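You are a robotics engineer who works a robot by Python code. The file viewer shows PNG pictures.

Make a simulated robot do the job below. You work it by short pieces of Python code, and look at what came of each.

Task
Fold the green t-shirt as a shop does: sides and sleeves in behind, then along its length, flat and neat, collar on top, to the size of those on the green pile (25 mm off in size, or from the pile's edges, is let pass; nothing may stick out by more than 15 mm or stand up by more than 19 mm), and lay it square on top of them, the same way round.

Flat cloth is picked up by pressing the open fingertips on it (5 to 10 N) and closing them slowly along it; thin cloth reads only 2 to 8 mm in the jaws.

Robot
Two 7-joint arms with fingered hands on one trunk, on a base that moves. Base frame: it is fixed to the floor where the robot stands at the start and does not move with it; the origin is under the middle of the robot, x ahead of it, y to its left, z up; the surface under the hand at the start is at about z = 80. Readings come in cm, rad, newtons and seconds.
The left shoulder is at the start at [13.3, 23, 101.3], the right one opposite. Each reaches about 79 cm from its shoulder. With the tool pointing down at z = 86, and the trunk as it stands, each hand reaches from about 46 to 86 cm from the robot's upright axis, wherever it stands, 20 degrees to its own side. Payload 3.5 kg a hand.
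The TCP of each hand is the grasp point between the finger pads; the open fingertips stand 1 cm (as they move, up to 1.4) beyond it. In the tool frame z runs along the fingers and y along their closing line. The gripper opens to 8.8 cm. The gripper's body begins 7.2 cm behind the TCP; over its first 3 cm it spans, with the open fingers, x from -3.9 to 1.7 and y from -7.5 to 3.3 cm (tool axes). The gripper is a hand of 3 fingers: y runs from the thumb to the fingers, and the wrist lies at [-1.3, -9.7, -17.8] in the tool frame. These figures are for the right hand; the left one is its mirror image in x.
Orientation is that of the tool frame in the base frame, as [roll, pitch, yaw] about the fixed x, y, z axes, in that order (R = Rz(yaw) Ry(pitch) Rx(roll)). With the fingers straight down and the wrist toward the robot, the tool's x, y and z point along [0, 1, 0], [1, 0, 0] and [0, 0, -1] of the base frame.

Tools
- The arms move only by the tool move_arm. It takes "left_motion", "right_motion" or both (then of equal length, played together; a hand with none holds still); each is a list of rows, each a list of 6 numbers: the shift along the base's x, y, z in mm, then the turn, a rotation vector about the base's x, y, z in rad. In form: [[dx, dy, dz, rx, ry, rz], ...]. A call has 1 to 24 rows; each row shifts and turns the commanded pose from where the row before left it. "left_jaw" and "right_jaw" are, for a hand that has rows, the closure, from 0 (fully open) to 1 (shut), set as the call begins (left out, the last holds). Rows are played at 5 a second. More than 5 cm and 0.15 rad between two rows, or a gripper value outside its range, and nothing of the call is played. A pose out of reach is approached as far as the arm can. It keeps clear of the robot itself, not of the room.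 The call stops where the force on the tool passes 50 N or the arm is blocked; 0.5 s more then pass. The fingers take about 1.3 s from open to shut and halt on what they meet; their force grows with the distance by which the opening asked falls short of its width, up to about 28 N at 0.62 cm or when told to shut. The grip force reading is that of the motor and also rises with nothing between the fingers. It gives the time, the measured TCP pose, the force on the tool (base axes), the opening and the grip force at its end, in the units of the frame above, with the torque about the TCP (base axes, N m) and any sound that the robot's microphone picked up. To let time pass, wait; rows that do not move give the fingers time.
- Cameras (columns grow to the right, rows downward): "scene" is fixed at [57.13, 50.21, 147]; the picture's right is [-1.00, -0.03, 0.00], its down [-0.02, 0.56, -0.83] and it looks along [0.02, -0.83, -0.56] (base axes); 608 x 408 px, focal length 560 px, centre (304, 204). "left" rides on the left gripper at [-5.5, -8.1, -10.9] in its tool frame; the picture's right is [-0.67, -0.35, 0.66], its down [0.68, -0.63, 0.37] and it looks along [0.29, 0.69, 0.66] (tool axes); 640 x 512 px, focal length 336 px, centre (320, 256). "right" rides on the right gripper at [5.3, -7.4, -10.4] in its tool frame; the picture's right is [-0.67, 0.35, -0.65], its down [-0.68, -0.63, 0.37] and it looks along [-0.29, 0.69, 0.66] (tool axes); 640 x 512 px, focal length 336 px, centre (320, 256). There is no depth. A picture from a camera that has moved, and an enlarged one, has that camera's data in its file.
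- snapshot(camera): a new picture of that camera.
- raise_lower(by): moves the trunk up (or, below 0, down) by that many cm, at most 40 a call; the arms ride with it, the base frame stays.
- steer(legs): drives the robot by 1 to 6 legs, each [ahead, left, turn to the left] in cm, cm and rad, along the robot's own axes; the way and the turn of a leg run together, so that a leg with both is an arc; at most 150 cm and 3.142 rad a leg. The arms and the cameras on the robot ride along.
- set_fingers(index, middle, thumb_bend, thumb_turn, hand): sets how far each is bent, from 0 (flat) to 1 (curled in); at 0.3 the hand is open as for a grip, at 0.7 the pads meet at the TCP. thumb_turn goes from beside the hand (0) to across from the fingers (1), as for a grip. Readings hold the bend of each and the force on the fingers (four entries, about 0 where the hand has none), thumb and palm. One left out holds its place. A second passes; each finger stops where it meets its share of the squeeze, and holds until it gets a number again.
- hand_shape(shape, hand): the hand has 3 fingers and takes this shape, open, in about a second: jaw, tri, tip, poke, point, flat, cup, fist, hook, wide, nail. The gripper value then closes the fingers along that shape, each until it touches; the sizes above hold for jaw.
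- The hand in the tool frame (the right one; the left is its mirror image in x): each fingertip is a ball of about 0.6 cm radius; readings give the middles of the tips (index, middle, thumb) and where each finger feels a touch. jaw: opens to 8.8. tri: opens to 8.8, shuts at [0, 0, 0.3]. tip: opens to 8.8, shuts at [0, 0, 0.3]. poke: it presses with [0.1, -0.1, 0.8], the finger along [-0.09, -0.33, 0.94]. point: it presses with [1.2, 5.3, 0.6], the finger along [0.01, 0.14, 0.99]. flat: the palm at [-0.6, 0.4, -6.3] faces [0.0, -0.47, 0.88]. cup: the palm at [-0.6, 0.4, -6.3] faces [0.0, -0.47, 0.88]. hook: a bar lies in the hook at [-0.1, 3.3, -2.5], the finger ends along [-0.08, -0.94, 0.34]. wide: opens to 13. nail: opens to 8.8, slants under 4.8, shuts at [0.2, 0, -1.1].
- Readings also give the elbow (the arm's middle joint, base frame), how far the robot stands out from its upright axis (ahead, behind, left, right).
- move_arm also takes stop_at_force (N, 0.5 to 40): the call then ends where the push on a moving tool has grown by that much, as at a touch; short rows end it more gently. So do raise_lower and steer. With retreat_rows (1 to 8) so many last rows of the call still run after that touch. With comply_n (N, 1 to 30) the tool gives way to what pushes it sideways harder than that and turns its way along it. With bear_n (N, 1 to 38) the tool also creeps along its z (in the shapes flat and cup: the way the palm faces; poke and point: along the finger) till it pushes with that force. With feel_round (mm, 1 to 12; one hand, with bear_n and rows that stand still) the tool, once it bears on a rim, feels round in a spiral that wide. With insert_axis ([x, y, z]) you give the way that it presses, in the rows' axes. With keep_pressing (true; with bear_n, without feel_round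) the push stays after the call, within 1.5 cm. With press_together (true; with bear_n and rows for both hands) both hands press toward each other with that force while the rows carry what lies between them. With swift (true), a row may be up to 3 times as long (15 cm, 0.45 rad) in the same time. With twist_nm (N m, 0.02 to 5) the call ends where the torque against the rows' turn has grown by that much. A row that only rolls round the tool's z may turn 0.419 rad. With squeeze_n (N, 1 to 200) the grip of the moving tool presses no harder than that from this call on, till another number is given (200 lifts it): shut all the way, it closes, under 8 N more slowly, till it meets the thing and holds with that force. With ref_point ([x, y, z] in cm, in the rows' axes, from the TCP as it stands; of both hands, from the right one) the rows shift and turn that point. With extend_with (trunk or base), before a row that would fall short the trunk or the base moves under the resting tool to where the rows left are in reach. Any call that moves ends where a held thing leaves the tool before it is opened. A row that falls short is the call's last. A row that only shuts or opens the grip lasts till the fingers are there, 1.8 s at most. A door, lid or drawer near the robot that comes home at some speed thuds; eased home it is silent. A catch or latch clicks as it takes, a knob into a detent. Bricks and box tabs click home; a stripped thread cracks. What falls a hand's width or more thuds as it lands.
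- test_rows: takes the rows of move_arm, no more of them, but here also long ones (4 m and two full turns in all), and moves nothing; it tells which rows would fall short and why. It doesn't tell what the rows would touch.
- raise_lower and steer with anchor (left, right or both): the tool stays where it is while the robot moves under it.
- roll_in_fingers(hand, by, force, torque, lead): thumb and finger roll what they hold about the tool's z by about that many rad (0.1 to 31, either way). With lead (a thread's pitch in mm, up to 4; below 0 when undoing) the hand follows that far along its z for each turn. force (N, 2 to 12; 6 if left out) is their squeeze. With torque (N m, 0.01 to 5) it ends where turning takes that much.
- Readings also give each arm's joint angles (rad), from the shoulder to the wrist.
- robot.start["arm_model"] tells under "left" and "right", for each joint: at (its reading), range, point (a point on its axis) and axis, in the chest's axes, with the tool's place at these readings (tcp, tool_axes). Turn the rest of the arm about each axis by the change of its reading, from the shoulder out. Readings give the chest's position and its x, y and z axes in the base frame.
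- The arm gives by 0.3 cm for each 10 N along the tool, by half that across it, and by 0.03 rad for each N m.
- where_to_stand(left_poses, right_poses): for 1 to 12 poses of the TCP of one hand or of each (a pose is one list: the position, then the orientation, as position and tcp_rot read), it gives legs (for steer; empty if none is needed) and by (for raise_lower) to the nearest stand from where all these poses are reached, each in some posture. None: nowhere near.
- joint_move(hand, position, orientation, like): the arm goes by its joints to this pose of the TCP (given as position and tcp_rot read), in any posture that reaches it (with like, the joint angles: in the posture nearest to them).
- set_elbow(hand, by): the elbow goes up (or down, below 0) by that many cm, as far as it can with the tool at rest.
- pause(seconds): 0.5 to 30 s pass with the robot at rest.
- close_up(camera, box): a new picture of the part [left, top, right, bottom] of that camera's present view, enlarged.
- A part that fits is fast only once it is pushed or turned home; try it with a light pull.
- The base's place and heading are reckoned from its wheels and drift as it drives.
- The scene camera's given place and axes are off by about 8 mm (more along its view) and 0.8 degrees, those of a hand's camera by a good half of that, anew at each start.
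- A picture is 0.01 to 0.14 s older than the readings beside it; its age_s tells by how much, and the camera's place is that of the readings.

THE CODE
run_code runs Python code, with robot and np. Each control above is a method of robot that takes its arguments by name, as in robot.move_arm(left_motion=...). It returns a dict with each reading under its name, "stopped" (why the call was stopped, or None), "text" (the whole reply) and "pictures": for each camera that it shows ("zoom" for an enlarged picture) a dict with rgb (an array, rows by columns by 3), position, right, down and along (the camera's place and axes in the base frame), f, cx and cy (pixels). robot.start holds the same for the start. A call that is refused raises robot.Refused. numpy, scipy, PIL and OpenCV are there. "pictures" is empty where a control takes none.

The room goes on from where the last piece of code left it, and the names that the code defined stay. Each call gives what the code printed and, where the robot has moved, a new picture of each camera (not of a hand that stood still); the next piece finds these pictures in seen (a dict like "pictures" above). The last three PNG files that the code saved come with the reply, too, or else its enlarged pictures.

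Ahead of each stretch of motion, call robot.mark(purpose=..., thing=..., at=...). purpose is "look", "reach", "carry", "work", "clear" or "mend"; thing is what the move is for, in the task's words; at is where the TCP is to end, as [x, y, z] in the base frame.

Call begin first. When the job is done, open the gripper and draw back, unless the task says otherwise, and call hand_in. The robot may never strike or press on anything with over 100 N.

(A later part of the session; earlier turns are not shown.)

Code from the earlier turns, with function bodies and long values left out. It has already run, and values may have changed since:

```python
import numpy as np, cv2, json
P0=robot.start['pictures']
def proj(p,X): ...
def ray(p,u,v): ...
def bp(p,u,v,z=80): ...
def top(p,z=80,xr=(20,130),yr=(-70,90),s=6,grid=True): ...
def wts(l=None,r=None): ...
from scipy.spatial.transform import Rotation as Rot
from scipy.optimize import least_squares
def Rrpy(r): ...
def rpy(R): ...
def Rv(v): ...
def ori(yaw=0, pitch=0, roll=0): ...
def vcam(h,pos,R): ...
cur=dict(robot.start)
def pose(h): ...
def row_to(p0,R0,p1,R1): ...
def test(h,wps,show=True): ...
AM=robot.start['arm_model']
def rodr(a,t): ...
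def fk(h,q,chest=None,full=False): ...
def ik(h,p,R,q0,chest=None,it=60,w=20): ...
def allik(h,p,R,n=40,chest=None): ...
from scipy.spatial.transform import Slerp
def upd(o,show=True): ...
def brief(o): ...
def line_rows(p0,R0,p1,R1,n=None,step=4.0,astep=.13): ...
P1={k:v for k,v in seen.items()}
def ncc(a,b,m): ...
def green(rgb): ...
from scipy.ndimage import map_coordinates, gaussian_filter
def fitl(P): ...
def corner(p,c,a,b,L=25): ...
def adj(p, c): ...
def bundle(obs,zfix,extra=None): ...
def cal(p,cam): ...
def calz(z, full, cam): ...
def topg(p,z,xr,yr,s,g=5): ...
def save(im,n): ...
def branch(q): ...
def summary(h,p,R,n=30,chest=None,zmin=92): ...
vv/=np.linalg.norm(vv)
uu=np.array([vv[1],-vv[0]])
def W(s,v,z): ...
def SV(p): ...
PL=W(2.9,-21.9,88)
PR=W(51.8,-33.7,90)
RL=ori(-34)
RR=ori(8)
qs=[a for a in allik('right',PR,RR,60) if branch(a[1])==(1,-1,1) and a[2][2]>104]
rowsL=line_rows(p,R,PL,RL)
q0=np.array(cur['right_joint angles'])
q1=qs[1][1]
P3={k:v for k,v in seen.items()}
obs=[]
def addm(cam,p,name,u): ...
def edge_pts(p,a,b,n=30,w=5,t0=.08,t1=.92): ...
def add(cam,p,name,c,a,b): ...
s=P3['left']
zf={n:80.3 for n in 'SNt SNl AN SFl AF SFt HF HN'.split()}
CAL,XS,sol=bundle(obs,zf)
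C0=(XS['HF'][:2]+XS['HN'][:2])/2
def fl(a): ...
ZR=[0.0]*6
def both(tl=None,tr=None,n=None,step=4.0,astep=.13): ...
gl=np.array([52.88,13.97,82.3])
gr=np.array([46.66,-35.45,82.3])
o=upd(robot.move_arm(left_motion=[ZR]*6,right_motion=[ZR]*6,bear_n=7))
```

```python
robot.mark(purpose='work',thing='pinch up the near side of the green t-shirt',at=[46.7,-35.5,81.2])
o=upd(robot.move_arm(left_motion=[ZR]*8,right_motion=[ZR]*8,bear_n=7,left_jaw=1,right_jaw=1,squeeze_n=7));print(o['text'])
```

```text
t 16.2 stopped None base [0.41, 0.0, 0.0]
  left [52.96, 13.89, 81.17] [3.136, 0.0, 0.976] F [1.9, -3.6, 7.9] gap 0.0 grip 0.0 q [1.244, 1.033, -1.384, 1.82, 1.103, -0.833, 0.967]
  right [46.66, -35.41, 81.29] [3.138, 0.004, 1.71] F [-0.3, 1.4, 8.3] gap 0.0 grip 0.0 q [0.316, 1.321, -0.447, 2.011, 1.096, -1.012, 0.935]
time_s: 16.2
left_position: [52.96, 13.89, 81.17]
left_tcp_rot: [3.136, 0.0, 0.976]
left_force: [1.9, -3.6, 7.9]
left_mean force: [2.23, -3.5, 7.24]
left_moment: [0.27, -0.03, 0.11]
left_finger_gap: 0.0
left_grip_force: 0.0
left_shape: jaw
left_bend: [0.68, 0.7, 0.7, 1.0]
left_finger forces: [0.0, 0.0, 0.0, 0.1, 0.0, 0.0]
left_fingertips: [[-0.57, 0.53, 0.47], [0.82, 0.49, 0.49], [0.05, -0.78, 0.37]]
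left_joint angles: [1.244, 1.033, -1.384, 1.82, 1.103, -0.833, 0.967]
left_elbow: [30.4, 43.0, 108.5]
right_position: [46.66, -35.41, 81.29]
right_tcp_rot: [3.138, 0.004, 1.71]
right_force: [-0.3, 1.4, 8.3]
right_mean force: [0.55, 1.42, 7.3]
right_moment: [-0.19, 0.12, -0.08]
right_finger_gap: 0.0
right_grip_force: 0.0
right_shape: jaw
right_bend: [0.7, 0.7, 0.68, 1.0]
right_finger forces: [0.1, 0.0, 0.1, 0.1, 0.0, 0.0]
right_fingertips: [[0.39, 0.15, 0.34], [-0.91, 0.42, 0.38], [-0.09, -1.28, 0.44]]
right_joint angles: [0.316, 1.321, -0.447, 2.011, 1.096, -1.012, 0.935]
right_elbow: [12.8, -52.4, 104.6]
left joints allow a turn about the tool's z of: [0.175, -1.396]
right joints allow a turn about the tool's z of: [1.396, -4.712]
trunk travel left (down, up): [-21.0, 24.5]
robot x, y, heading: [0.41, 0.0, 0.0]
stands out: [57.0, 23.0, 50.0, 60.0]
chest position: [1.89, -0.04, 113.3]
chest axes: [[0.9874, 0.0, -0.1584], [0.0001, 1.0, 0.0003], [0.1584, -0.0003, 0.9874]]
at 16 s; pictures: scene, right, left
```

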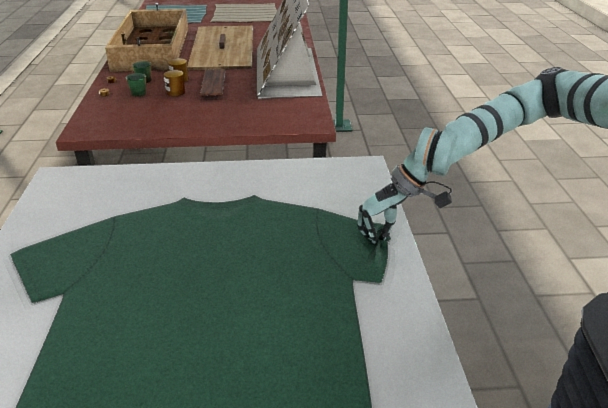

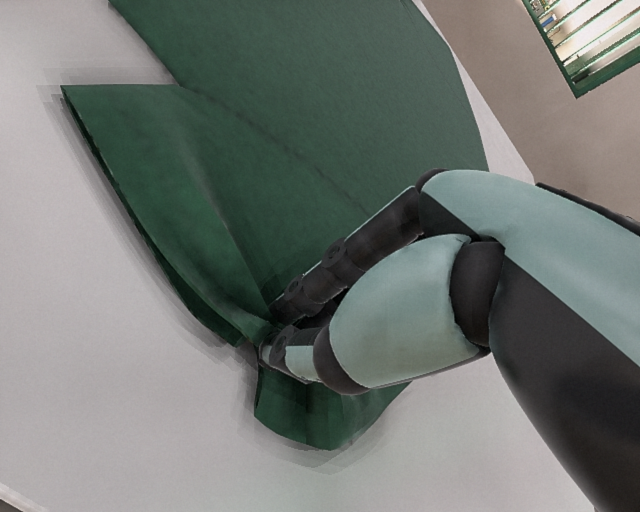

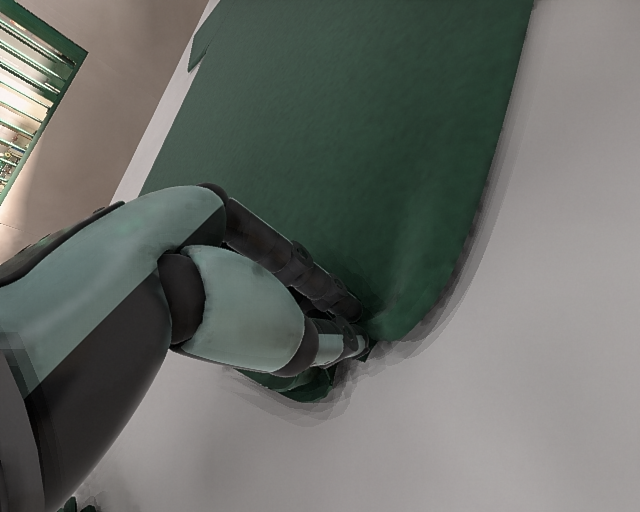

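```python
a=robot.close_up(camera='left',box=[270,280,430,408])
b=robot.close_up(camera='right',box=[200,280,360,408])
c=robot.close_up(camera='scene',box=[330,195,430,265])
```

```text
at 16 s; pictures: 086_zoom.png, 087_zoom.png, 088_zoom.png
```

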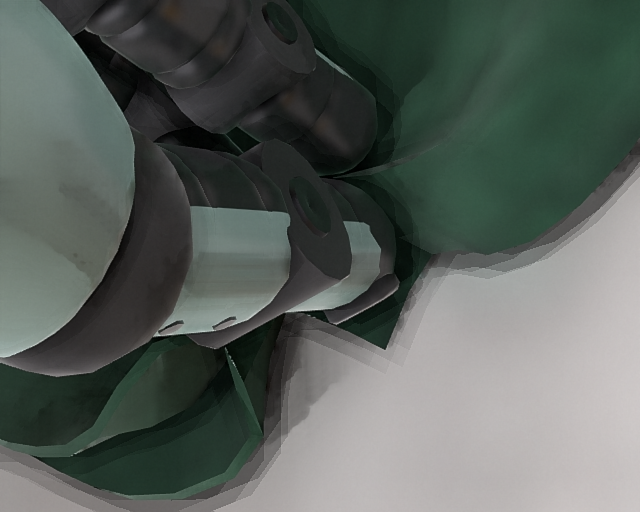

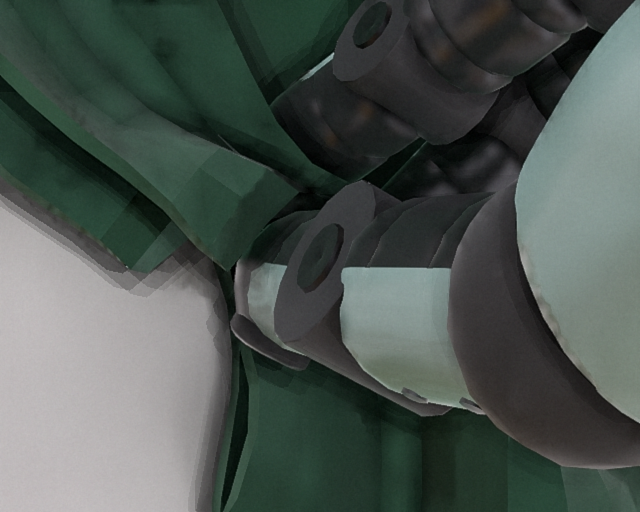

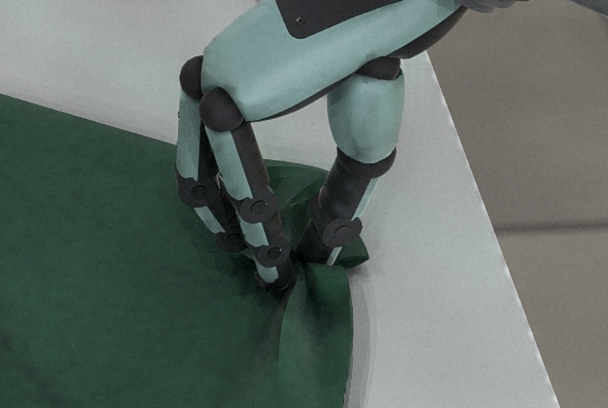

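```python
robot.mark(purpose='work',thing='lift the near side of the green t-shirt',at=[46.7,-35.4,84.3])
rows=[ZR,ZR]+[[0,0,10,0,0,0]]*3
o=upd(robot.move_arm(left_motion=rows,right_motion=rows,left_jaw=1,right_jaw=1,squeeze_n=200));print(o['text'])
```

```text
t 18.0 stopped None base [0.41, 0.0, 0.0]
  left [52.94, 13.93, 83.78] [-3.14, 0.0, 0.976] F [0.0, -1.4, -0.3] gap 0.0 grip 28.3 q [1.293, 1.072, -1.374, 1.871, 1.176, -0.881, 0.972]
  right [46.65, -35.43, 83.93] [3.138, 0.002, 1.709] F [0.2, 1.6, -1.2] gap 0.0 grip 27.9 q [0.328, 1.389, -0.415, 2.058, 1.168, -1.038, 0.962]
time_s: 18.0
left_position: [52.94, 13.93, 83.78]
left_tcp_rot: [-3.14, 0.0, 0.976]
left_force: [0.0, -1.4, -0.3]
left_moment: [0.26, -0.04, 0.2]
left_finger_gap: 0.0
left_grip_force: 28.3
left_shape: jaw
left_bend: [0.73, 0.69, 0.7, 1.0]
left_finger forces: [0.1, 0.0, 0.1, 0.0, 0.1, 0.0]
left_fingertips: [[-0.5, -0.46, 0.08], [1.0, 0.66, 0.52], [0.19, 0.05, 0.13]]
left_joint angles: [1.293, 1.072, -1.374, 1.871, 1.176, -0.881, 0.972]
left_elbow: [30.3, 43.5, 110.2]
right_position: [46.65, -35.43, 83.93]
right_tcp_rot: [3.138, 0.002, 1.709]
right_force: [0.2, 1.6, -1.2]
right_moment: [0.02, -0.1, -0.21]
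right_finger_gap: 0.0
right_grip_force: 27.9
right_shape: jaw
right_bend: [0.71, 0.71, 0.69, 1.0]
right_finger forces: [0.1, 0.0, 0.0, 0.0, 0.0, 0.0]
right_fingertips: [[0.56, 0.03, 0.25], [-0.88, 0.14, 0.38], [-0.06, -0.98, 0.29]]
right_joint angles: [0.328, 1.389, -0.415, 2.058, 1.168, -1.038, 0.962]
right_elbow: [12.8, -52.9, 106.7]
left joints allow a turn about the tool's z of: [4.538, -1.396]
right joints allow a turn about the tool's z of: [1.222, -4.712]
trunk travel left (down, up): [-21.0, 24.5]
robot x, y, heading: [0.41, 0.0, 0.0]
stands out: [57.0, 23.0, 50.0, 60.0]
chest position: [2.11, -0.07, 113.28]
chest axes: [[0.987, 0.0001, -0.1606], [0.0, 1.0, 0.0006], [0.1606, -0.0006, 0.987]]
at 18 s; pictures: scene, right, left
```

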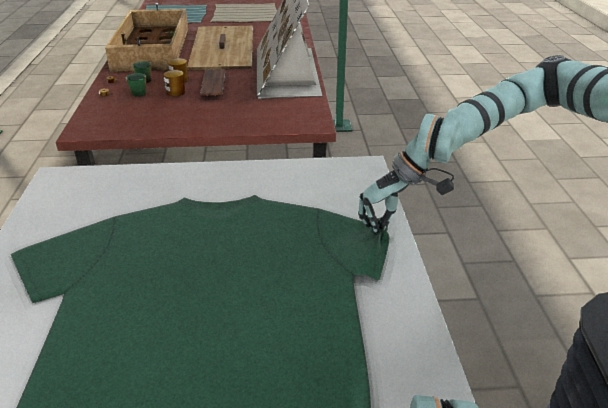

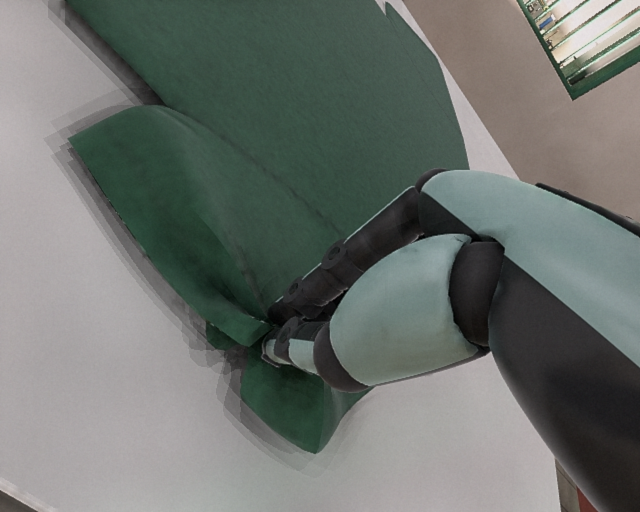

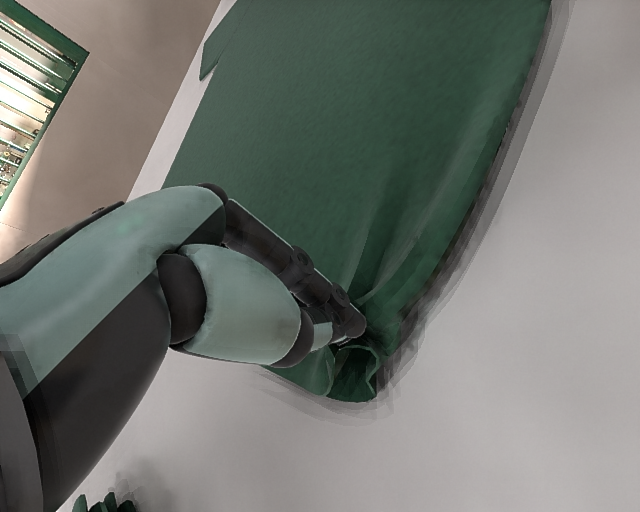

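```python
robot.mark(purpose='work',thing='draw the green t-shirt nearer',at=[28.7,-36.4,83.9])
o=upd(robot.steer(legs=[[-18,-1.0,0]]));print(o['text'])
```

```text
t 20.4 stopped None base [-18.37, -0.76, -0.004]
  left [34.56, 12.71, 83.73] [-3.14, 0.0, 0.972] F [1.1, -2.1, -1.3] gap 0.0 grip 28.5 q [1.293, 1.072, -1.374, 1.869, 1.176, -0.88, 0.972]
  right [28.1, -36.64, 83.89] [3.14, 0.002, 1.705] F [0.3, 1.3, -0.2] gap 0.0 grip 27.8 q [0.33, 1.388, -0.417, 2.056, 1.168, -1.038, 0.962]
time_s: 20.4
left_position: [34.56, 12.71, 83.73]
left_tcp_rot: [-3.14, 0.0, 0.972]
left_force: [1.1, -2.1, -1.3]
left_moment: [0.25, 0.16, 0.07]
left_finger_gap: 0.0
left_grip_force: 28.5
left_shape: jaw
left_bend: [0.73, 0.69, 0.7, 1.0]
left_finger forces: [0.1, 0.1, 0.0, 0.1, 0.0, 0.0]
left_fingertips: [[-0.5, -0.46, 0.08], [1.0, 0.66, 0.52], [0.19, 0.05, 0.13]]
left_joint angles: [1.293, 1.072, -1.374, 1.869, 1.176, -0.88, 0.972]
left_elbow: [12.1, 42.4, 110.2]
right_position: [28.1, -36.64, 83.89]
right_tcp_rot: [3.14, 0.002, 1.705]
right_force: [0.3, 1.3, -0.2]
right_moment: [-0.36, -0.02, -0.04]
right_finger_gap: 0.0
right_grip_force: 27.8
right_shape: jaw
right_bend: [0.71, 0.71, 0.69, 1.0]
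right_finger forces: [0.0, 0.0, 0.0, 0.2, 0.0, 0.0]
right_fingertips: [[0.56, 0.03, 0.25], [-0.88, 0.14, 0.38], [-0.06, -0.98, 0.29]]
right_joint angles: [0.33, 1.388, -0.417, 2.056, 1.168, -1.038, 0.962]
right_elbow: [-5.8, -54.0, 106.7]
trunk travel left (down, up): [-21.0, 24.4]
robot x, y, heading: [-18.37, -0.76, -0.004]
stands out: [57.0, 24.0, 50.0, 60.0]
chest position: [-16.32, -1.09, 113.28]
chest axes: [[0.9871, -0.0041, -0.1603], [0.0042, 1.0, 0.0007], [0.1603, -0.0013, 0.9871]]
at 20 s; pictures: scene, right, left
```

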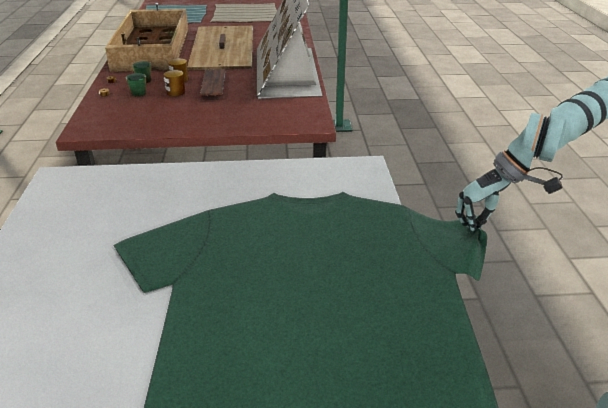

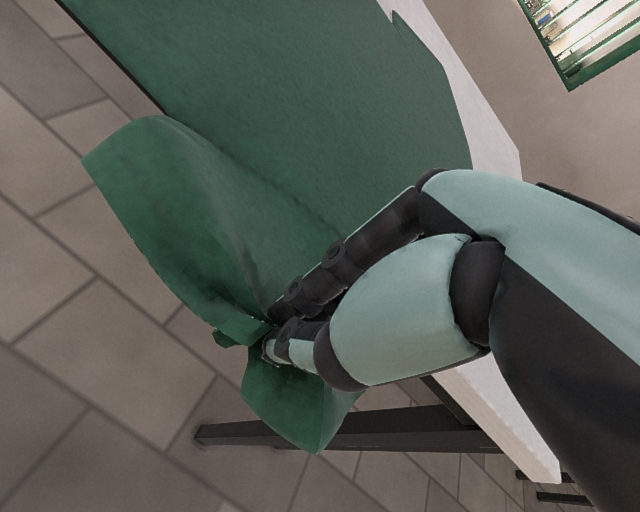

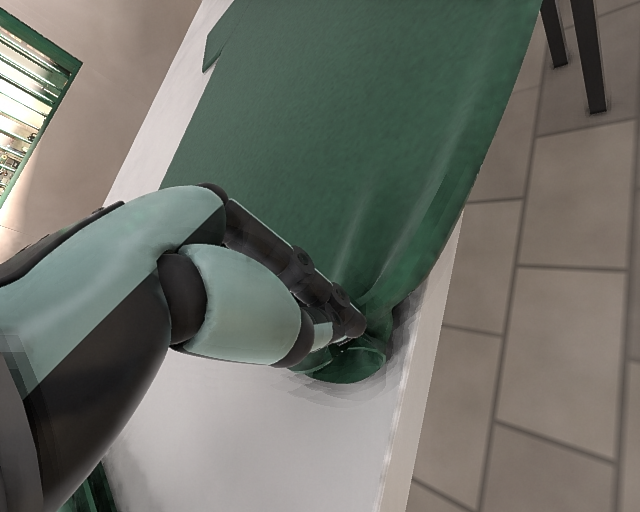

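```python
P4={k:v for k,v in seen.items()}
sc=cal(P4['scene'],'scene')
def feats(p,L,z=80.3):
    out={}
    for n,(c,a,b) in L.items():
        u=corner(p,c,a,b,15)
        if np.linalg.norm(u-np.array(c))>2.5: u=np.array(c)+.5
        out[n]=bp(p,*u,z)
    return out
F=feats(sc,dict(SFt=((114,245),(210,210),(143,293)),SFl=((143,293),(114,245),(172,286)),AF=((172,286),(143,293),(145,407)),CF=((273,193),(262,199),(295,198)),CN=((344,192),(325,197),(356,198))))
F0=feats(cal(P0['scene'],'scene'),dict(CF=((171,196),(160,202),(195,201)),CN=((243,193),(225,199),(255,199))))
for k in F0: XS[k]=F0[k]
def fit2d(A,B):
    A=np.array(A)[:,:2];B=np.array(B)[:,:2];a=A-A.mean(0);b=B-B.mean(0)
    th=np.arctan2((a[:,0]*b[:,1]-a[:,1]*b[:,0]).sum(),(a*b).sum());R=np.array([[np.cos(th),-np.sin(th)],[np.sin(th),np.cos(th)]])
    t=B.mean(0)-R@A.mean(0);return R,t,np.degrees(th),(A@R.T+t-B)
for k in F: print(k,F[k].round(1),(F[k]-XS[k]).round(2),SV(XS[k]).round(1))
R2,t2,th,rs=fit2d([XS[k] for k in F],[F[k] for k in F]);print(th,rs.round(2))
e=np.array([bp(sc,*u,80.3) for u in edge_pts(sc,(172,286),(145,407))+.5]);print(e[[0,15,-1]].round(1), np.degrees(np.arctan(np.polyfit(e[:,1],e[:,0],1)[0])))
save(topg(sc,80.3,(20,110),(-70,5),10),'sh.png')
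save(topg(cal(P4['left'],'left'),80.3,(25,100),(-30,45),10),'l.png')
```

```text
SFt [ 96.6 -32.1  80.3] [-21.5   -2.93   0.  ] [52.8 38.7]
SFl [ 87.3 -19.3  80.3] [-20.71  -2.68  -0.11] [39.2 29.9]
AF [ 82.7 -21.1  80.3] [-21.08  -2.11   0.13] [41.1 25.5]
CF [ 67.5 -50.8  80.3] [-21.87  -1.74   0.  ] [69.5  8. ]
CN [ 52.6 -51.7  80.3] [-21.73  -1.26   0.  ] [69.4 -7.1]
-1.9337038977160947 [[ 0.23  0.13]
 [-0.12  0.21]
 [ 0.17 -0.21]
 [-0.05 -0.08]
 [-0.23 -0.06]]
[[ 82.4 -18.6  80.3]
 [ 81.7  -7.2  80.3]
 [ 81.2   1.7  80.3]] -3.4794812010288796
at 20 s; pictures: sh.png, l.png
```

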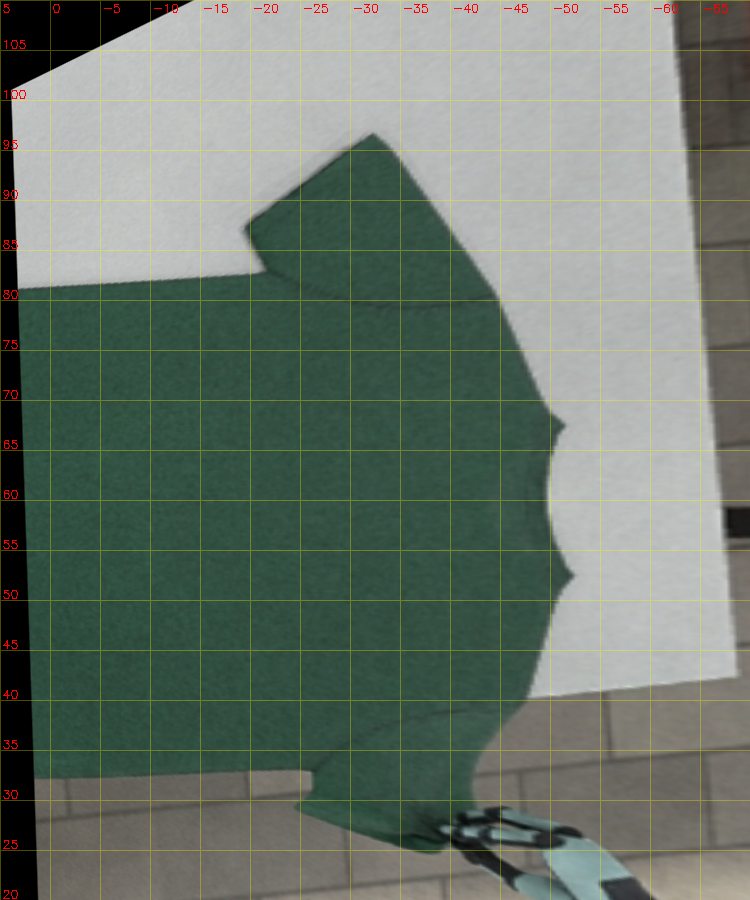

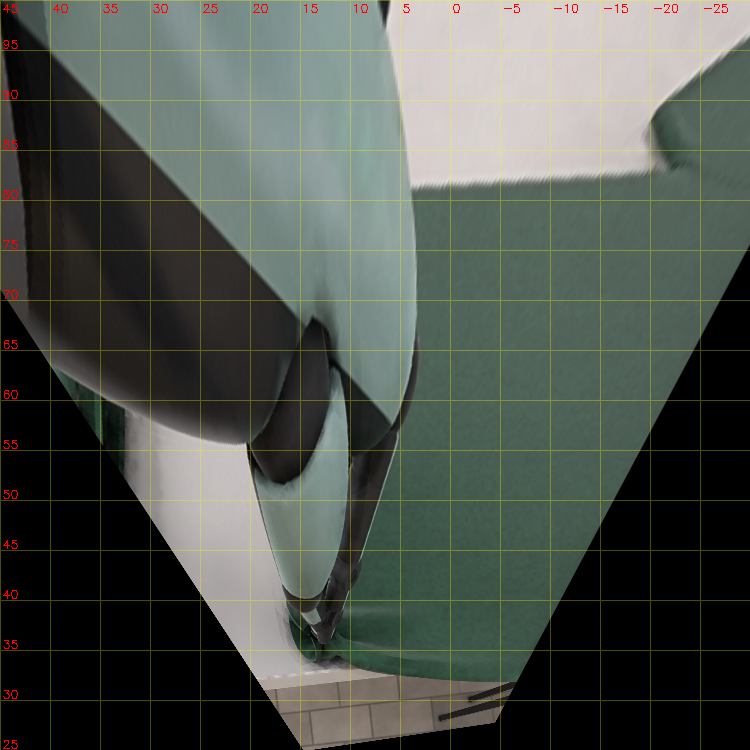

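```python
MODEL=dict(HF=(0,24.9),HN=(0,-24.9),AF=(41.2,24.95),AN=(41.2,-24.95),SFl=(39.2,29.5),SNl=(39.2,-29.5),SFt=(52.8,38.2),SNt=(52.8,-38.2),CF=(69.5,7.55),CN=(69.5,-7.55))
def setframe(F,edge=None,ev=24.9):
    global C0,uu,vv
    def f(x):
        v_=np.array([np.cos(x[2]),np.sin(x[2])]);u_=np.array([v_[1],-v_[0]]);r=[]
        for k in F:r+=list(x[:2]+MODEL[k][0]*u_+MODEL[k][1]*v_-F[k][:2])
        if edge is not None:r+=list(((edge[:,:2]-x[:2])@v_-ev)*.4)
        return r
    so=least_squares(f,[55,18,0.07]);x=so.x;C0=x[:2];vv=np.array([np.cos(x[2]),np.sin(x[2])]);uu=np.array([vv[1],-vv[0]])
    print('frame',C0.round(2),np.degrees(x[2]).round(2),np.abs(so.fun).max().round(2));return np.degrees(x[2])
YAW=setframe(F,e)
for h in('left','right'):print(h,SV(pose(h)[0]).round(2))
def chest_at(bx,by,bh):
    b=cur['robot x, y, heading'];Rz=Rv([0,0,bh-b[2]])
    c=np.array(cur['chest position'])-np.array([b[0],b[1],0])
    return Rz@c+np.array([bx,by,0]),Rz@np.array(cur['chest axes']).T
def ikc(h,p,R,q0,chest=None,wc=.15,it=12):
    # ik with a pull away from the limits
    lo,hi=np.array(AM[h]['range']).T;q,e=ik(h,p,R,q0,chest)
    for k in range(it):
        pp,Q,pts,axs=fk(h,q,chest,True);J=np.r_[np.cross(axs,pp-pts).T,20*axs.T];n=np.linalg.svd(J)[2][-1]
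        g=1/(q-lo+.05)**2-1/(hi-q+.05)**2;d=np.clip(n@g*.02,-.08,.08)
        q2,e2=ik(h,p,R,q+d*n,chest)
        if e2>max(.1,e):break
        q,e=q2,e2
    return q,e,np.minimum(q-lo,hi-q).min()
def chk(h,seq,q0=None,pr=True):
    q=np.array(cur[h+'_joint angles'] if q0 is None else q0);out=[]
    for p_,R_,b in seq:
        ch=chest_at(*b);q,e_,m=ikc(h,p_,R_,q,ch);el=fk(h,q,ch,True)[2][3]
        out.append((e_,m))
        if pr:print(h,np.round(p_,1),np.round(b,2),'err',round(e_,2),'margin',round(m,2),q.round(2),'elbow z',int(el[2]))
    return q,out
def near_path(t):
    th=np.radians(t)
    L=(W(4.3,-14.2-6.0*np.cos(th),81.3+5.6*np.sin(th)+(1.0 if t>150 else 0)),ori(YAW-39+76*np.clip((t-30)/150,0,1),0))
    Rr=(W(51.8,-14.2-17.3*np.cos(th),81.3+15.8*np.sin(th)+(1.0 if t>150 else 0)),ori(YAW,0))
    k=-25*np.clip((t-30)/140,0,1);T=Rv(np.r_[uu,0]*np.radians(k))
    return (L[0],T@L[1]),(Rr[0],T@Rr[1])
print(near_path(180)[1][1][:,2])
b0=cur['robot x, y, heading']
for b1 in ([3,0,.2],[4,-2,.3]):
  for i,h in enumerate(('left','right')):
    chk(h,[near_path(t)[i]+(b,) for t,b in ((50,b0),(90,b0),(90,b1),(130,b1),(180,b1))])
```

```text
frame [54.94 18.  ] 4.08 0.27
left [  3.82 -20.7 ]
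right [ 52.59 -30.66]
[-0.42154747 -0.03006537 -0.90630779]
left [37.2 12.4 85.6] [-18.37  -0.76  -0.  ] err 0.01 margin 0.77 [ 1.32  0.99 -1.3   1.75  1.31 -1.05  1.07] elbow z 109
left [41.1 12.7 86.9] [-18.37  -0.76  -0.  ] err 0.01 margin 1.01 [ 1.4   0.85 -1.27  1.51  1.48 -1.34  1.36] elbow z 110
left [41.1 12.7 86.9] [3.  0.  0.2] err 0.01 margin 0.3 [ 1.39  0.83 -1.35  2.21  1.38 -1.66  1.97] elbow z 109
left [44.9 13.  85.6] [3.  0.  0.2] err 0.0 margin 0.58 [ 1.5   0.69 -1.42  1.93  1.63 -1.8   2.21] elbow z 110
left [47.1 13.1 82.3] [3.  0.  0.2] err 0.01 margin 0.52 [ 1.63  0.49 -1.62  1.56  1.93 -1.88  2.48] elbow z 112
right [ 33.4 -35.5  93.4] [-18.37  -0.76  -0.  ] err 0.01 margin 0.6 [ 0.74  1.36 -0.5   1.92  1.53 -1.41  1.03] elbow z 109
right [ 44.5 -34.7  97.1] [-18.37  -0.76  -0.  ] err 0.0 margin 1.18 [ 1.21  1.03 -0.65  1.27  1.67 -1.68  0.83] elbow z 109
right [ 44.5 -34.7  97.1] [3.  0.  0.2] err 0.02 margin 0.15 [ 0.82  2.31 -0.98  2.36  1.79 -0.74  0.91] elbow z 130
right [ 55.6 -33.9  93.4] [3.  0.  0.2] err 0.02 margin 0.64 [ 0.75  1.71 -0.69  1.87  1.88 -1.33  0.98] elbow z 117
right [ 61.7 -33.5  82.3] [3.  0.  0.2] err 0.02 margin 1.11 [ 0.83  1.27 -0.76  1.4   1.74 -1.46  0.83] elbow z 107
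left [37.2 12.4 85.6] [-18.37  -0.76  -0.  ] err 0.01 margin 0.77 [ 1.32  0.99 -1.3   1.75  1.31 -1.05  1.07] elbow z 109
left [41.1 12.7 86.9] [-18.37  -0.76  -0.  ] err 0.01 margin 1.01 [ 1.4   0.85 -1.27  1.51  1.48 -1.34  1.36] elbow z 110
left [41.1 12.7 86.9] [ 4.  -2.   0.3] err 0.02 margin 0.33 [ 1.4   0.79 -1.35  2.18  1.37 -1.62  1.86] elbow z 109
left [44.9 13.  85.6] [ 4.  -2.   0.3] err 0.0 margin 0.62 [ 1.5   0.64 -1.41  1.89  1.61 -1.78  2.13] elbow z 110
left [47.1 13.1 82.3] [ 4.  -2.   0.3] err 0.01 margin 0.58 [ 1.63  0.42 -1.59  1.52  1.9  -1.89  2.42] elbow z 111
right [ 33.4 -35.5  93.4] [-18.37  -0.76  -0.  ] err 0.01 margin 0.6 [ 0.74  1.36 -0.5   1.92  1.53 -1.41  1.03] elbow z 109
right [ 44.5 -34.7  97.1] [-18.37  -0.76  -0.  ] err 0.0 margin 1.18 [ 1.21  1.03 -0.65  1.27  1.67 -1.68  0.83] elbow z 109
right [ 44.5 -34.7  97.1] [ 4.  -2.   0.3] err 0.02 margin 0.03 [ 1.14  2.44 -1.33  2.48  1.72 -0.81  0.96] elbow z 129
right [ 55.6 -33.9  93.4] [ 4.  -2.   0.3] err 0.01 margin 0.49 [ 1.02  1.96 -1.13  2.03  1.86 -1.09  0.98] elbow z 123
right [ 61.7 -33.5  82.3] [ 4.  -2.   0.3] err 0.02 margin 0.93 [ 0.93  1.53 -1.12  1.58  1.81 -1.16  0.87] elbow z 113
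at 20 s; pictures: none, as the robot has not moved
```

```python
def path_rows(h,wps):
    p,R=pose(h);rows=[]
    for q,Q in wps:
        rows.append(fl(row_to(p,R,q,Q)));p,R=np.array(q,float),Q
    a=np.array(rows);assert np.linalg.norm(a[:,:3],axis=1).max()<50 and np.linalg.norm(a[:,3:],axis=1).max()<.15,(h,np.linalg.norm(a[:,:3],axis=1).max(),np.linalg.norm(a[:,3:],axis=1).max())
    return rows
def go(wl=None,wr=None,hold=0,check=True,**kw):
    m={}
    if wl is not None:m['left_motion']=path_rows('left',wl)+[ZR]*hold
    if wr is not None:m['right_motion']=path_rows('right',wr)+[ZR]*hold
    if check:
        t=robot.test_rows(**m)['text']
        if 'fall short' in t: print(t);raise RuntimeError('reach')
    return upd(robot.move_arm(**m,**kw))
def near_path(tl,tr):
    a=np.radians(tl);b=np.radians(tr)
    sm=lambda t:np.clip((t-140)/40,0,1)
    L=(W(4.0,-14.1-6.5*np.cos(a),81.3+5.8*np.sin(a)+1.0*sm(tl)),ori(YAW-39+76*np.clip((tl-28)/152,0,1),0))
    Rr=(W(52.5,-14.0-16.8*np.cos(b),81.3+15.3*np.sin(b)+1.2*sm(tr)),ori(YAW+2,0))
    T=lambda t:Rv(np.r_[uu,0]*np.radians(-25*np.clip((t-30)/140,0,1)))
    return (L[0],T(tl)@L[1]),(Rr[0],T(tr)@Rr[1])
ws=[near_path(28+62*k/10,10+80*k/10) for k in range(1,11)]
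robot.mark(purpose='work',thing='fold the near side of the green t-shirt in',at=fl(ws[-1][1][0]))
o=go([w[0] for w in ws],[w[1] for w in ws])
```

```text
t 23.3 stopped None base [-18.35, -0.76, -0.004]
  left [41.1, 12.97, 87.15] [-2.957, 0.026, 1.504] F [0.0, -0.6, 0.8] gap 0.0 grip 28.0 q [1.492, 0.892, -1.401, 1.545, 1.504, -1.264, 1.398]
  right [44.69, -35.34, 96.61] [-2.958, -0.005, 1.68] F [0.6, 0.0, -0.9] gap 0.0 grip 28.2 q [1.19, 1.047, -0.648, 1.279, 1.686, -1.651, 0.764]
at 23 s; pictures: scene, right, left
```

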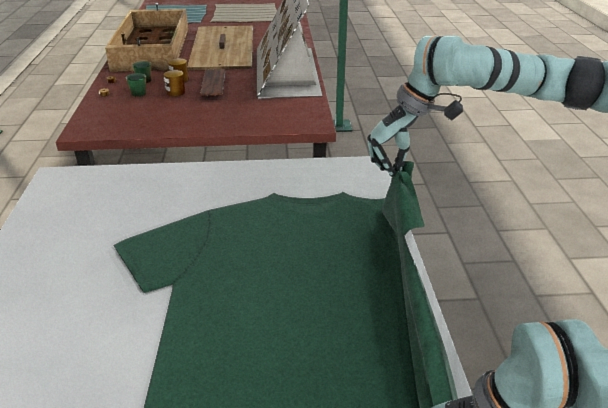

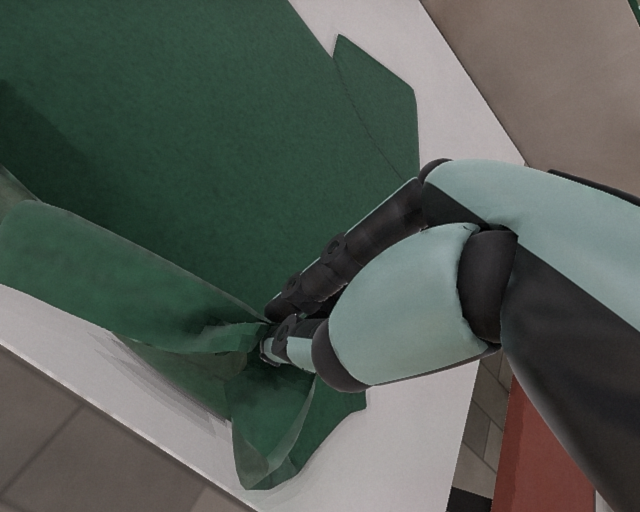

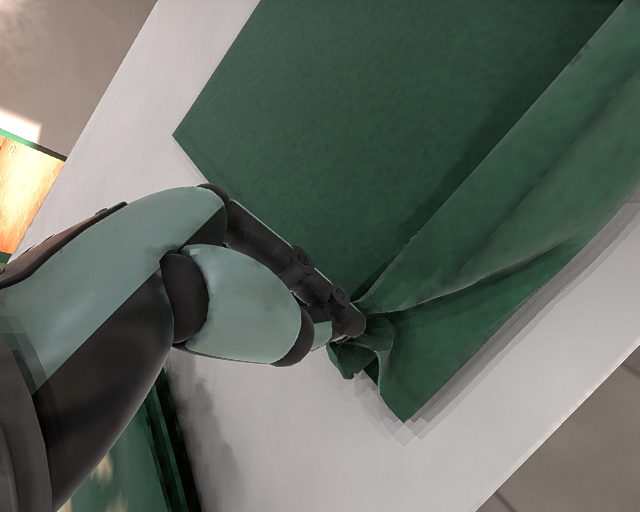

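```python
robot.mark(purpose='work',thing='fold the near side of the green t-shirt in',at=fl(pose('right')[0]))
o=upd(robot.steer(legs=[[17.5,-0.8,0.15]],anchor='both'));print(o['text'][:200])
```

```text
t 27.9 stopped None base [-0.94, -0.58, 0.153]
  left [41.31, 13.24, 87.18] [-2.956, 0.024, 1.507] F [-0.2, -0.6, -0.7] gap 0.0 grip 27.9 q [1.531, 0.916, -1.489, 2.143, 1.377, -1.47, 1.915]
  right [45.13, -35.1, 96.62] [-2.957, -0.005, 1.685] F [0.2, 1.0, -0.7] gap 0.0 grip 28.0 q [0.405, 2.147, -0.503, 2.168, 1.864, -0.803, 0.848]
time_s: 27.9
left_position: [41.31, 13.24, 87.18]
left_tcp_rot: [-2.956, 0.024, 1.507]
left_force: [-0.2, -0.6, -0.7]
left_moment: [0.11, -0.01, 0.05]
left_finger_gap: 0.0
left_grip_force: 27.9
left_s
at 28 s; pictures: scene, right
```

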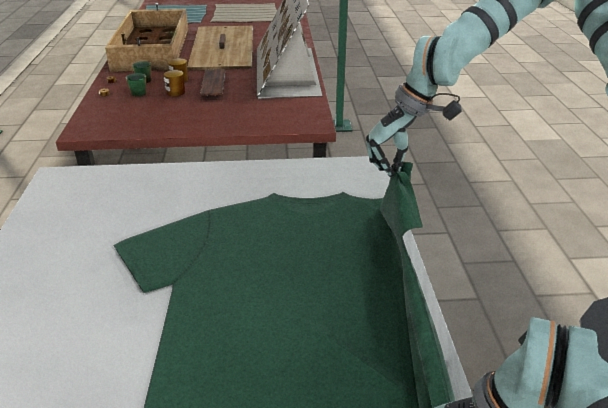

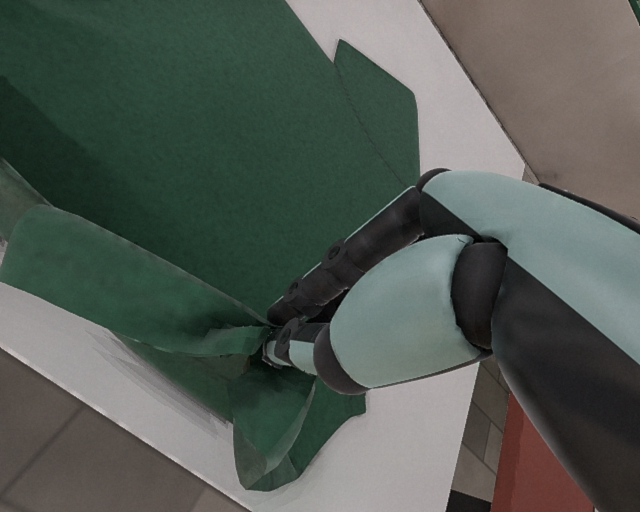

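```python
ws=[near_path(90+9*k,90+9*k) for k in range(1,11)]
robot.mark(purpose='work',thing='fold the near side of the green t-shirt in',at=fl(ws[-1][1][0]))
o=go([w[0] for w in ws],[w[1] for w in ws])
Zs=robot.close_up(camera='scene',box=[250,170,520,408])
```

```text
t 30.6 stopped None base [-0.95, -0.59, 0.153]
  left [47.71, 13.45, 82.29] [-2.783, -0.259, 2.241] F [-1.5, 0.9, -0.4] gap 0.0 grip 28.1 q [1.672, 0.517, -1.676, 1.447, 1.948, -1.782, 2.353]
  right [61.51, -34.21, 82.47] [-2.703, -0.017, 1.673] F [-0.2, 0.8, 0.6] gap 0.0 grip 27.4 q [0.92, 1.054, -0.625, 1.15, 1.684, -1.613, 0.695]
at 31 s; pictures: scene, right, left, 100_zoom.png
```

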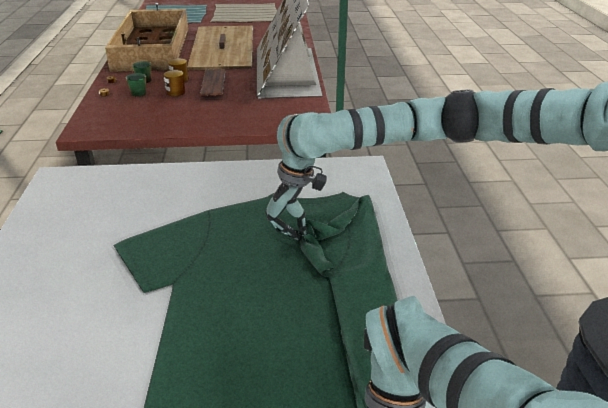

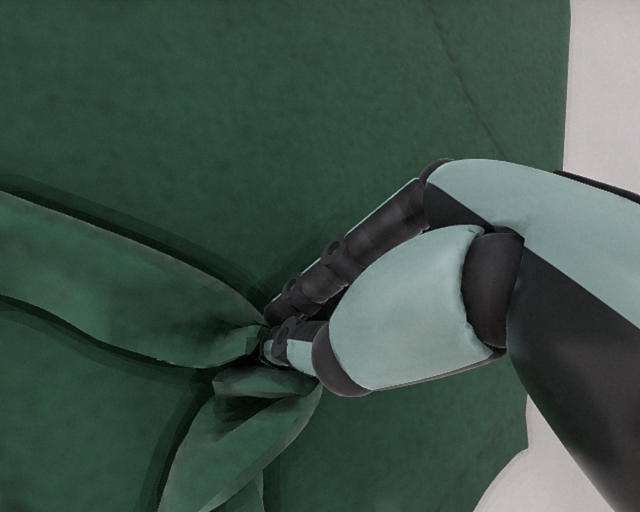

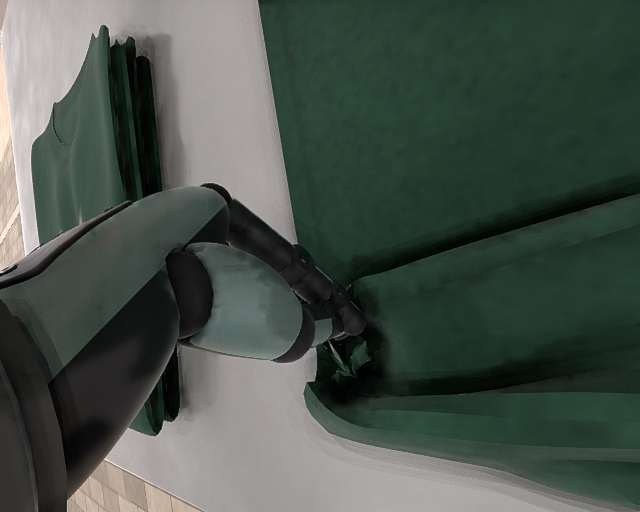

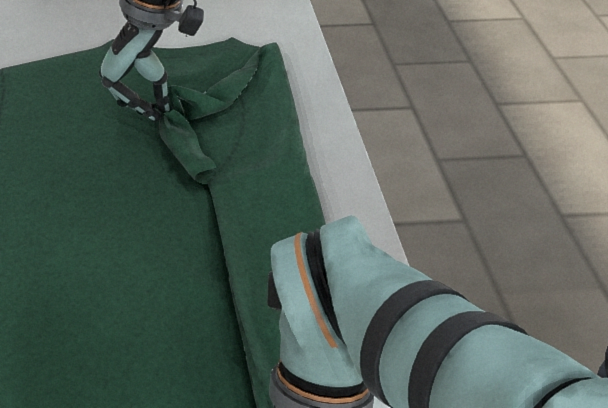

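```python
P5={k:v for k,v in seen.items()}
def tilt(k): return Rv(np.r_[uu,0]*np.radians(k))
pl,Rl=pose('left');pr,Rr=pose('right')
dl=Rl[:,1].copy();dl[2]=0;dl/=np.linalg.norm(dl)
wl=[(pl+dl*.5*k+np.array([0,0,.2*k]),tilt(3*k)@Rl) for k in range(1,5)]
wr=[(pr+np.r_[vv,0]*.5*k+np.array([0,0,.2*k]),tilt(3*k)@Rr) for k in range(1,5)]
robot.mark(purpose='clear',thing='near side of the green t-shirt',at=fl(wr[-1][0]))
o=go(wl,wr,hold=1,left_jaw=.5,right_jaw=.5)
Zs=robot.close_up(camera='scene',box=[250,170,430,300])
```

```text
t 33.1 stopped None base [-0.95, -0.59, 0.153]
  left [49.03, 14.87, 83.05] [-2.962, -0.134, 2.274] F [-1.5, 0.3, -1.3] gap 4.41 grip 0.1 q [1.691, 0.593, -1.71, 1.613, 1.721, -1.719, 2.519]
  right [63.47, -34.08, 83.28] [-2.913, -0.01, 1.677] F [0.2, 0.3, -0.7] gap 4.45 grip 0.1 q [0.829, 1.1, -0.564, 1.286, 1.52, -1.384, 0.677]
at 33 s; pictures: scene, right, left, 104_zoom.png
```

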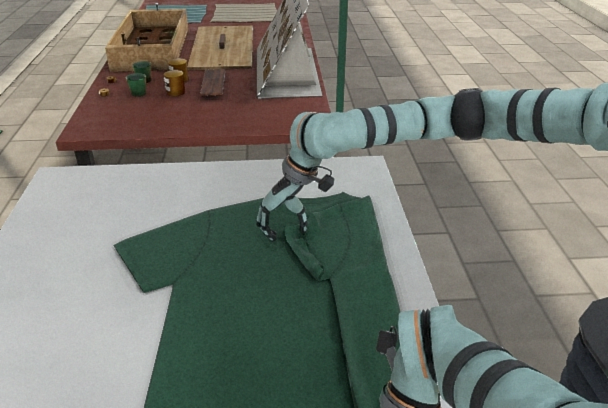

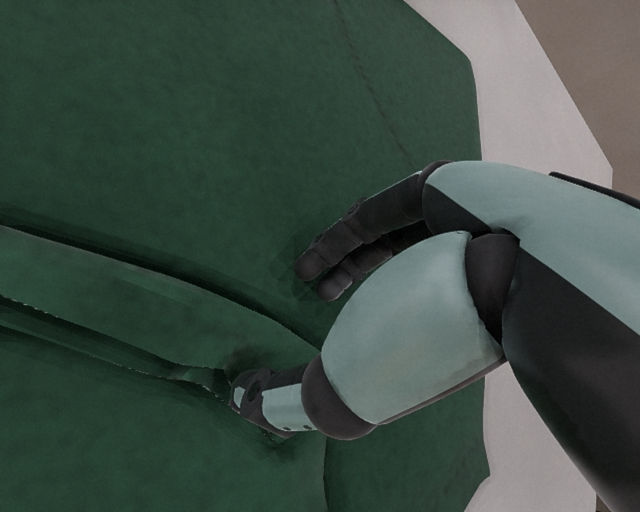

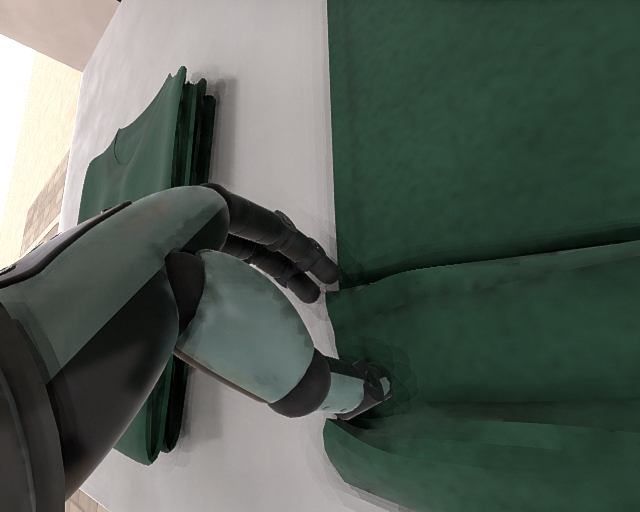

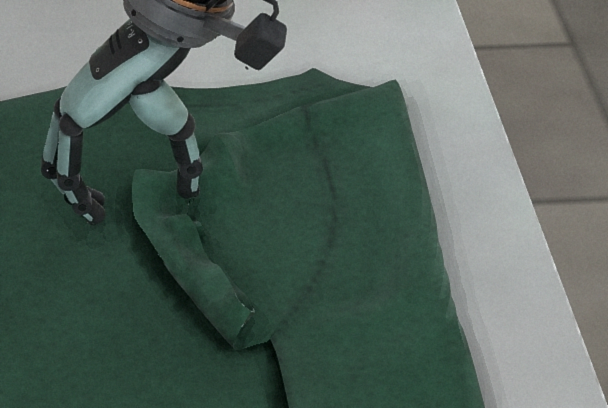

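```python
P6={k:v for k,v in seen.items()}
Zs=Zs['pictures']['zoom'] if 'pictures' in Zs else Zs
def tips(h):
    p,R=pose(h);return np.array(cur[h+'_fingertips'])@R.T+p
print(tips('left').round(1),tips('right').round(1))
save(topg(cal(Zs,'scene'),81.5,(38,75),(-55,-15),20),'a.png')
save(topg(cal(P6['right'],'right'),81.5,(38,75),(-55,-15),20),'b.png')
save(topg(cal(P6['left'],'left'),81.2,(35,70),(-10,40),18),'c.png')
```

```text
[[51.4 16.4 82.2]
 [50.4 17.3 82.4]
 [46.8 13.  83.3]] [[ 66.  -33.3  82.2]
 [ 66.1 -34.7  82.4]
 [ 60.6 -34.4  83.7]]
at 33 s; pictures: a.png, b.png, c.png
```

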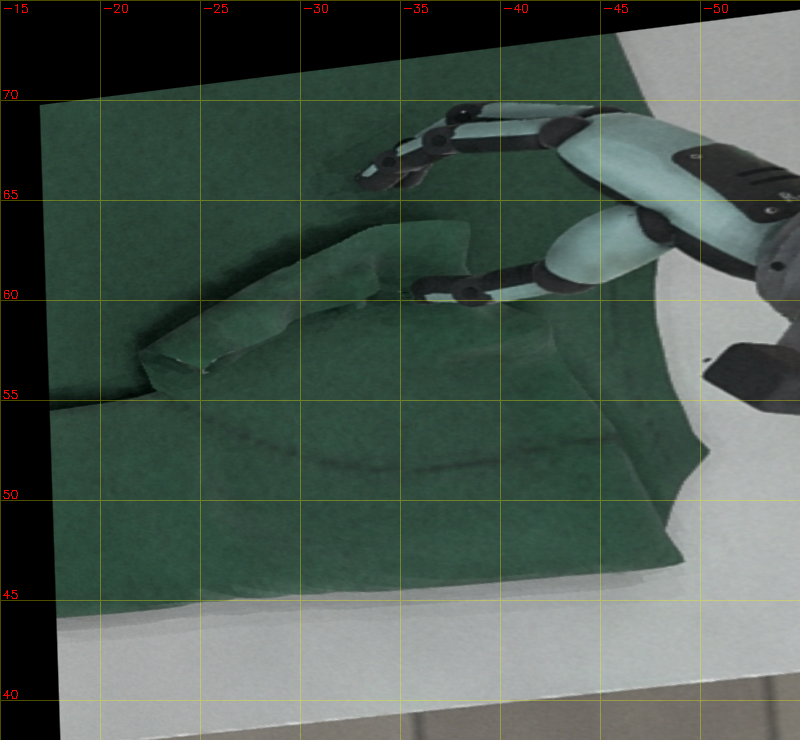

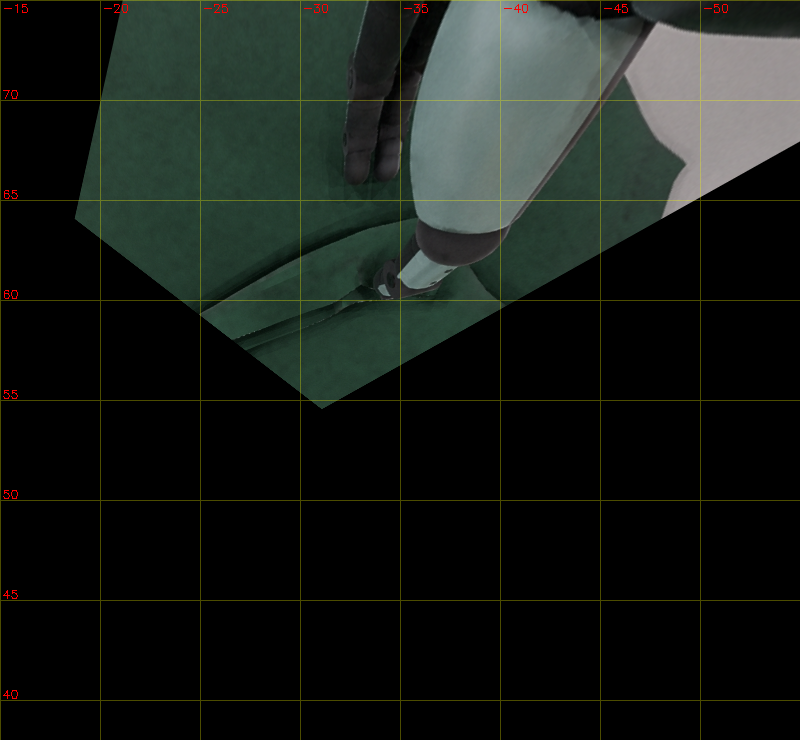

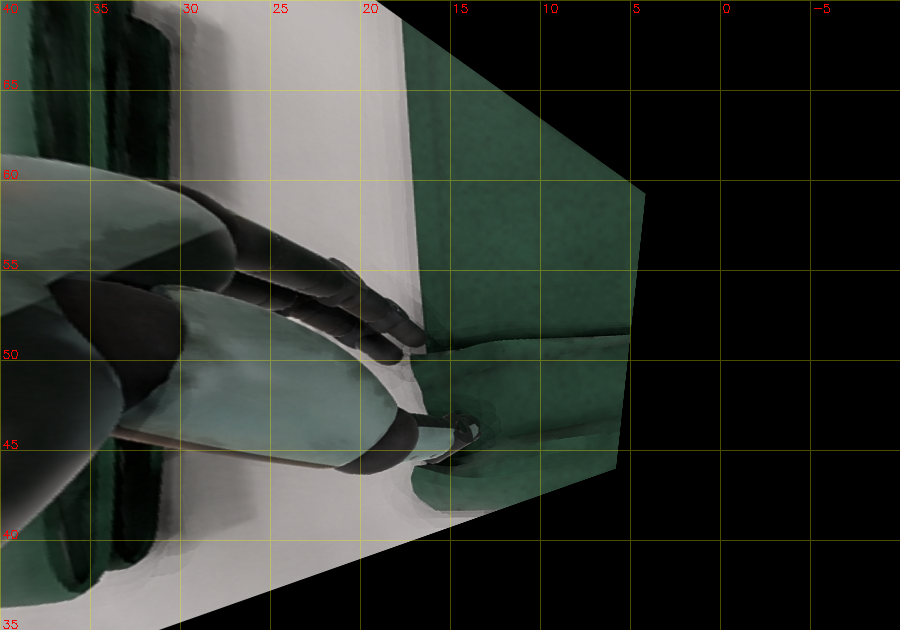

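```python
def tcp_for(h,tip_world,R,i): return np.array(tip_world)-R@np.array(cur[h+'_fingertips'][i])
def interp(A,B,n):
    sl=Slerp([0,1],Rot.from_matrix([A[1],B[1]]));return [(np.array(A[0])+(np.array(B[0])-np.array(A[0]))*k/n,sl(k/n).as_matrix()) for k in range(1,n+1)]
Rs=ori(15,10)
dsw=np.array([.9,.43,0])
a0=np.array([58.6,-31.3,83.4]);a1=np.array([58.9,-31.2,82.0])
wr=interp(pose('right'),(tcp_for('right',a0,Rs,2),Rs),4)+[(tcp_for('right',a1,Rs,2),Rs)]
wr+=[(tcp_for('right',a1+dsw*1.3*k+np.array([0,0,-.03*k]),Rs,2),Rs) for k in range(1,8)]
wr+=[(wr[-1][0]+dsw*1.0*k+np.array([0,0,1.8*k]),Rs) for k in range(1,3)]
pl,Rl=pose('left')
up=(pl+np.array([1,0,5]),tilt(5)@Rl)
wl=interp((pl,Rl),up,4);wl+=interp(up,(np.array([56,15,96]),ori(20,0)),len(wr)-4)
robot.mark(purpose='work',thing='smooth the near sleeve of the green t-shirt flat',at=fl(wr[-1][0]))
o=go(wl,wr)
Zs=robot.close_up(camera='scene',box=[230,170,430,310])['pictures']['zoom']
```

```text
t 36.4 stopped None base [-0.95, -0.59, 0.153]
  left [56.11, 15.09, 96.05] [-3.136, -0.002, 1.92] F [-0.4, -0.2, -0.8] gap 4.41 grip 0.0 q [1.796, 0.77, -1.525, 1.667, 1.545, -1.58, 2.059]
  right [71.64, -25.66, 86.1] [2.967, -0.002, 1.829] F [0.0, 0.5, 0.5] gap 4.45 grip 0.0 q [0.88, 0.934, -0.522, 1.262, 1.18, -0.979, 0.503]
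at 36 s; pictures: scene, right, left, 108_zoom.png
```

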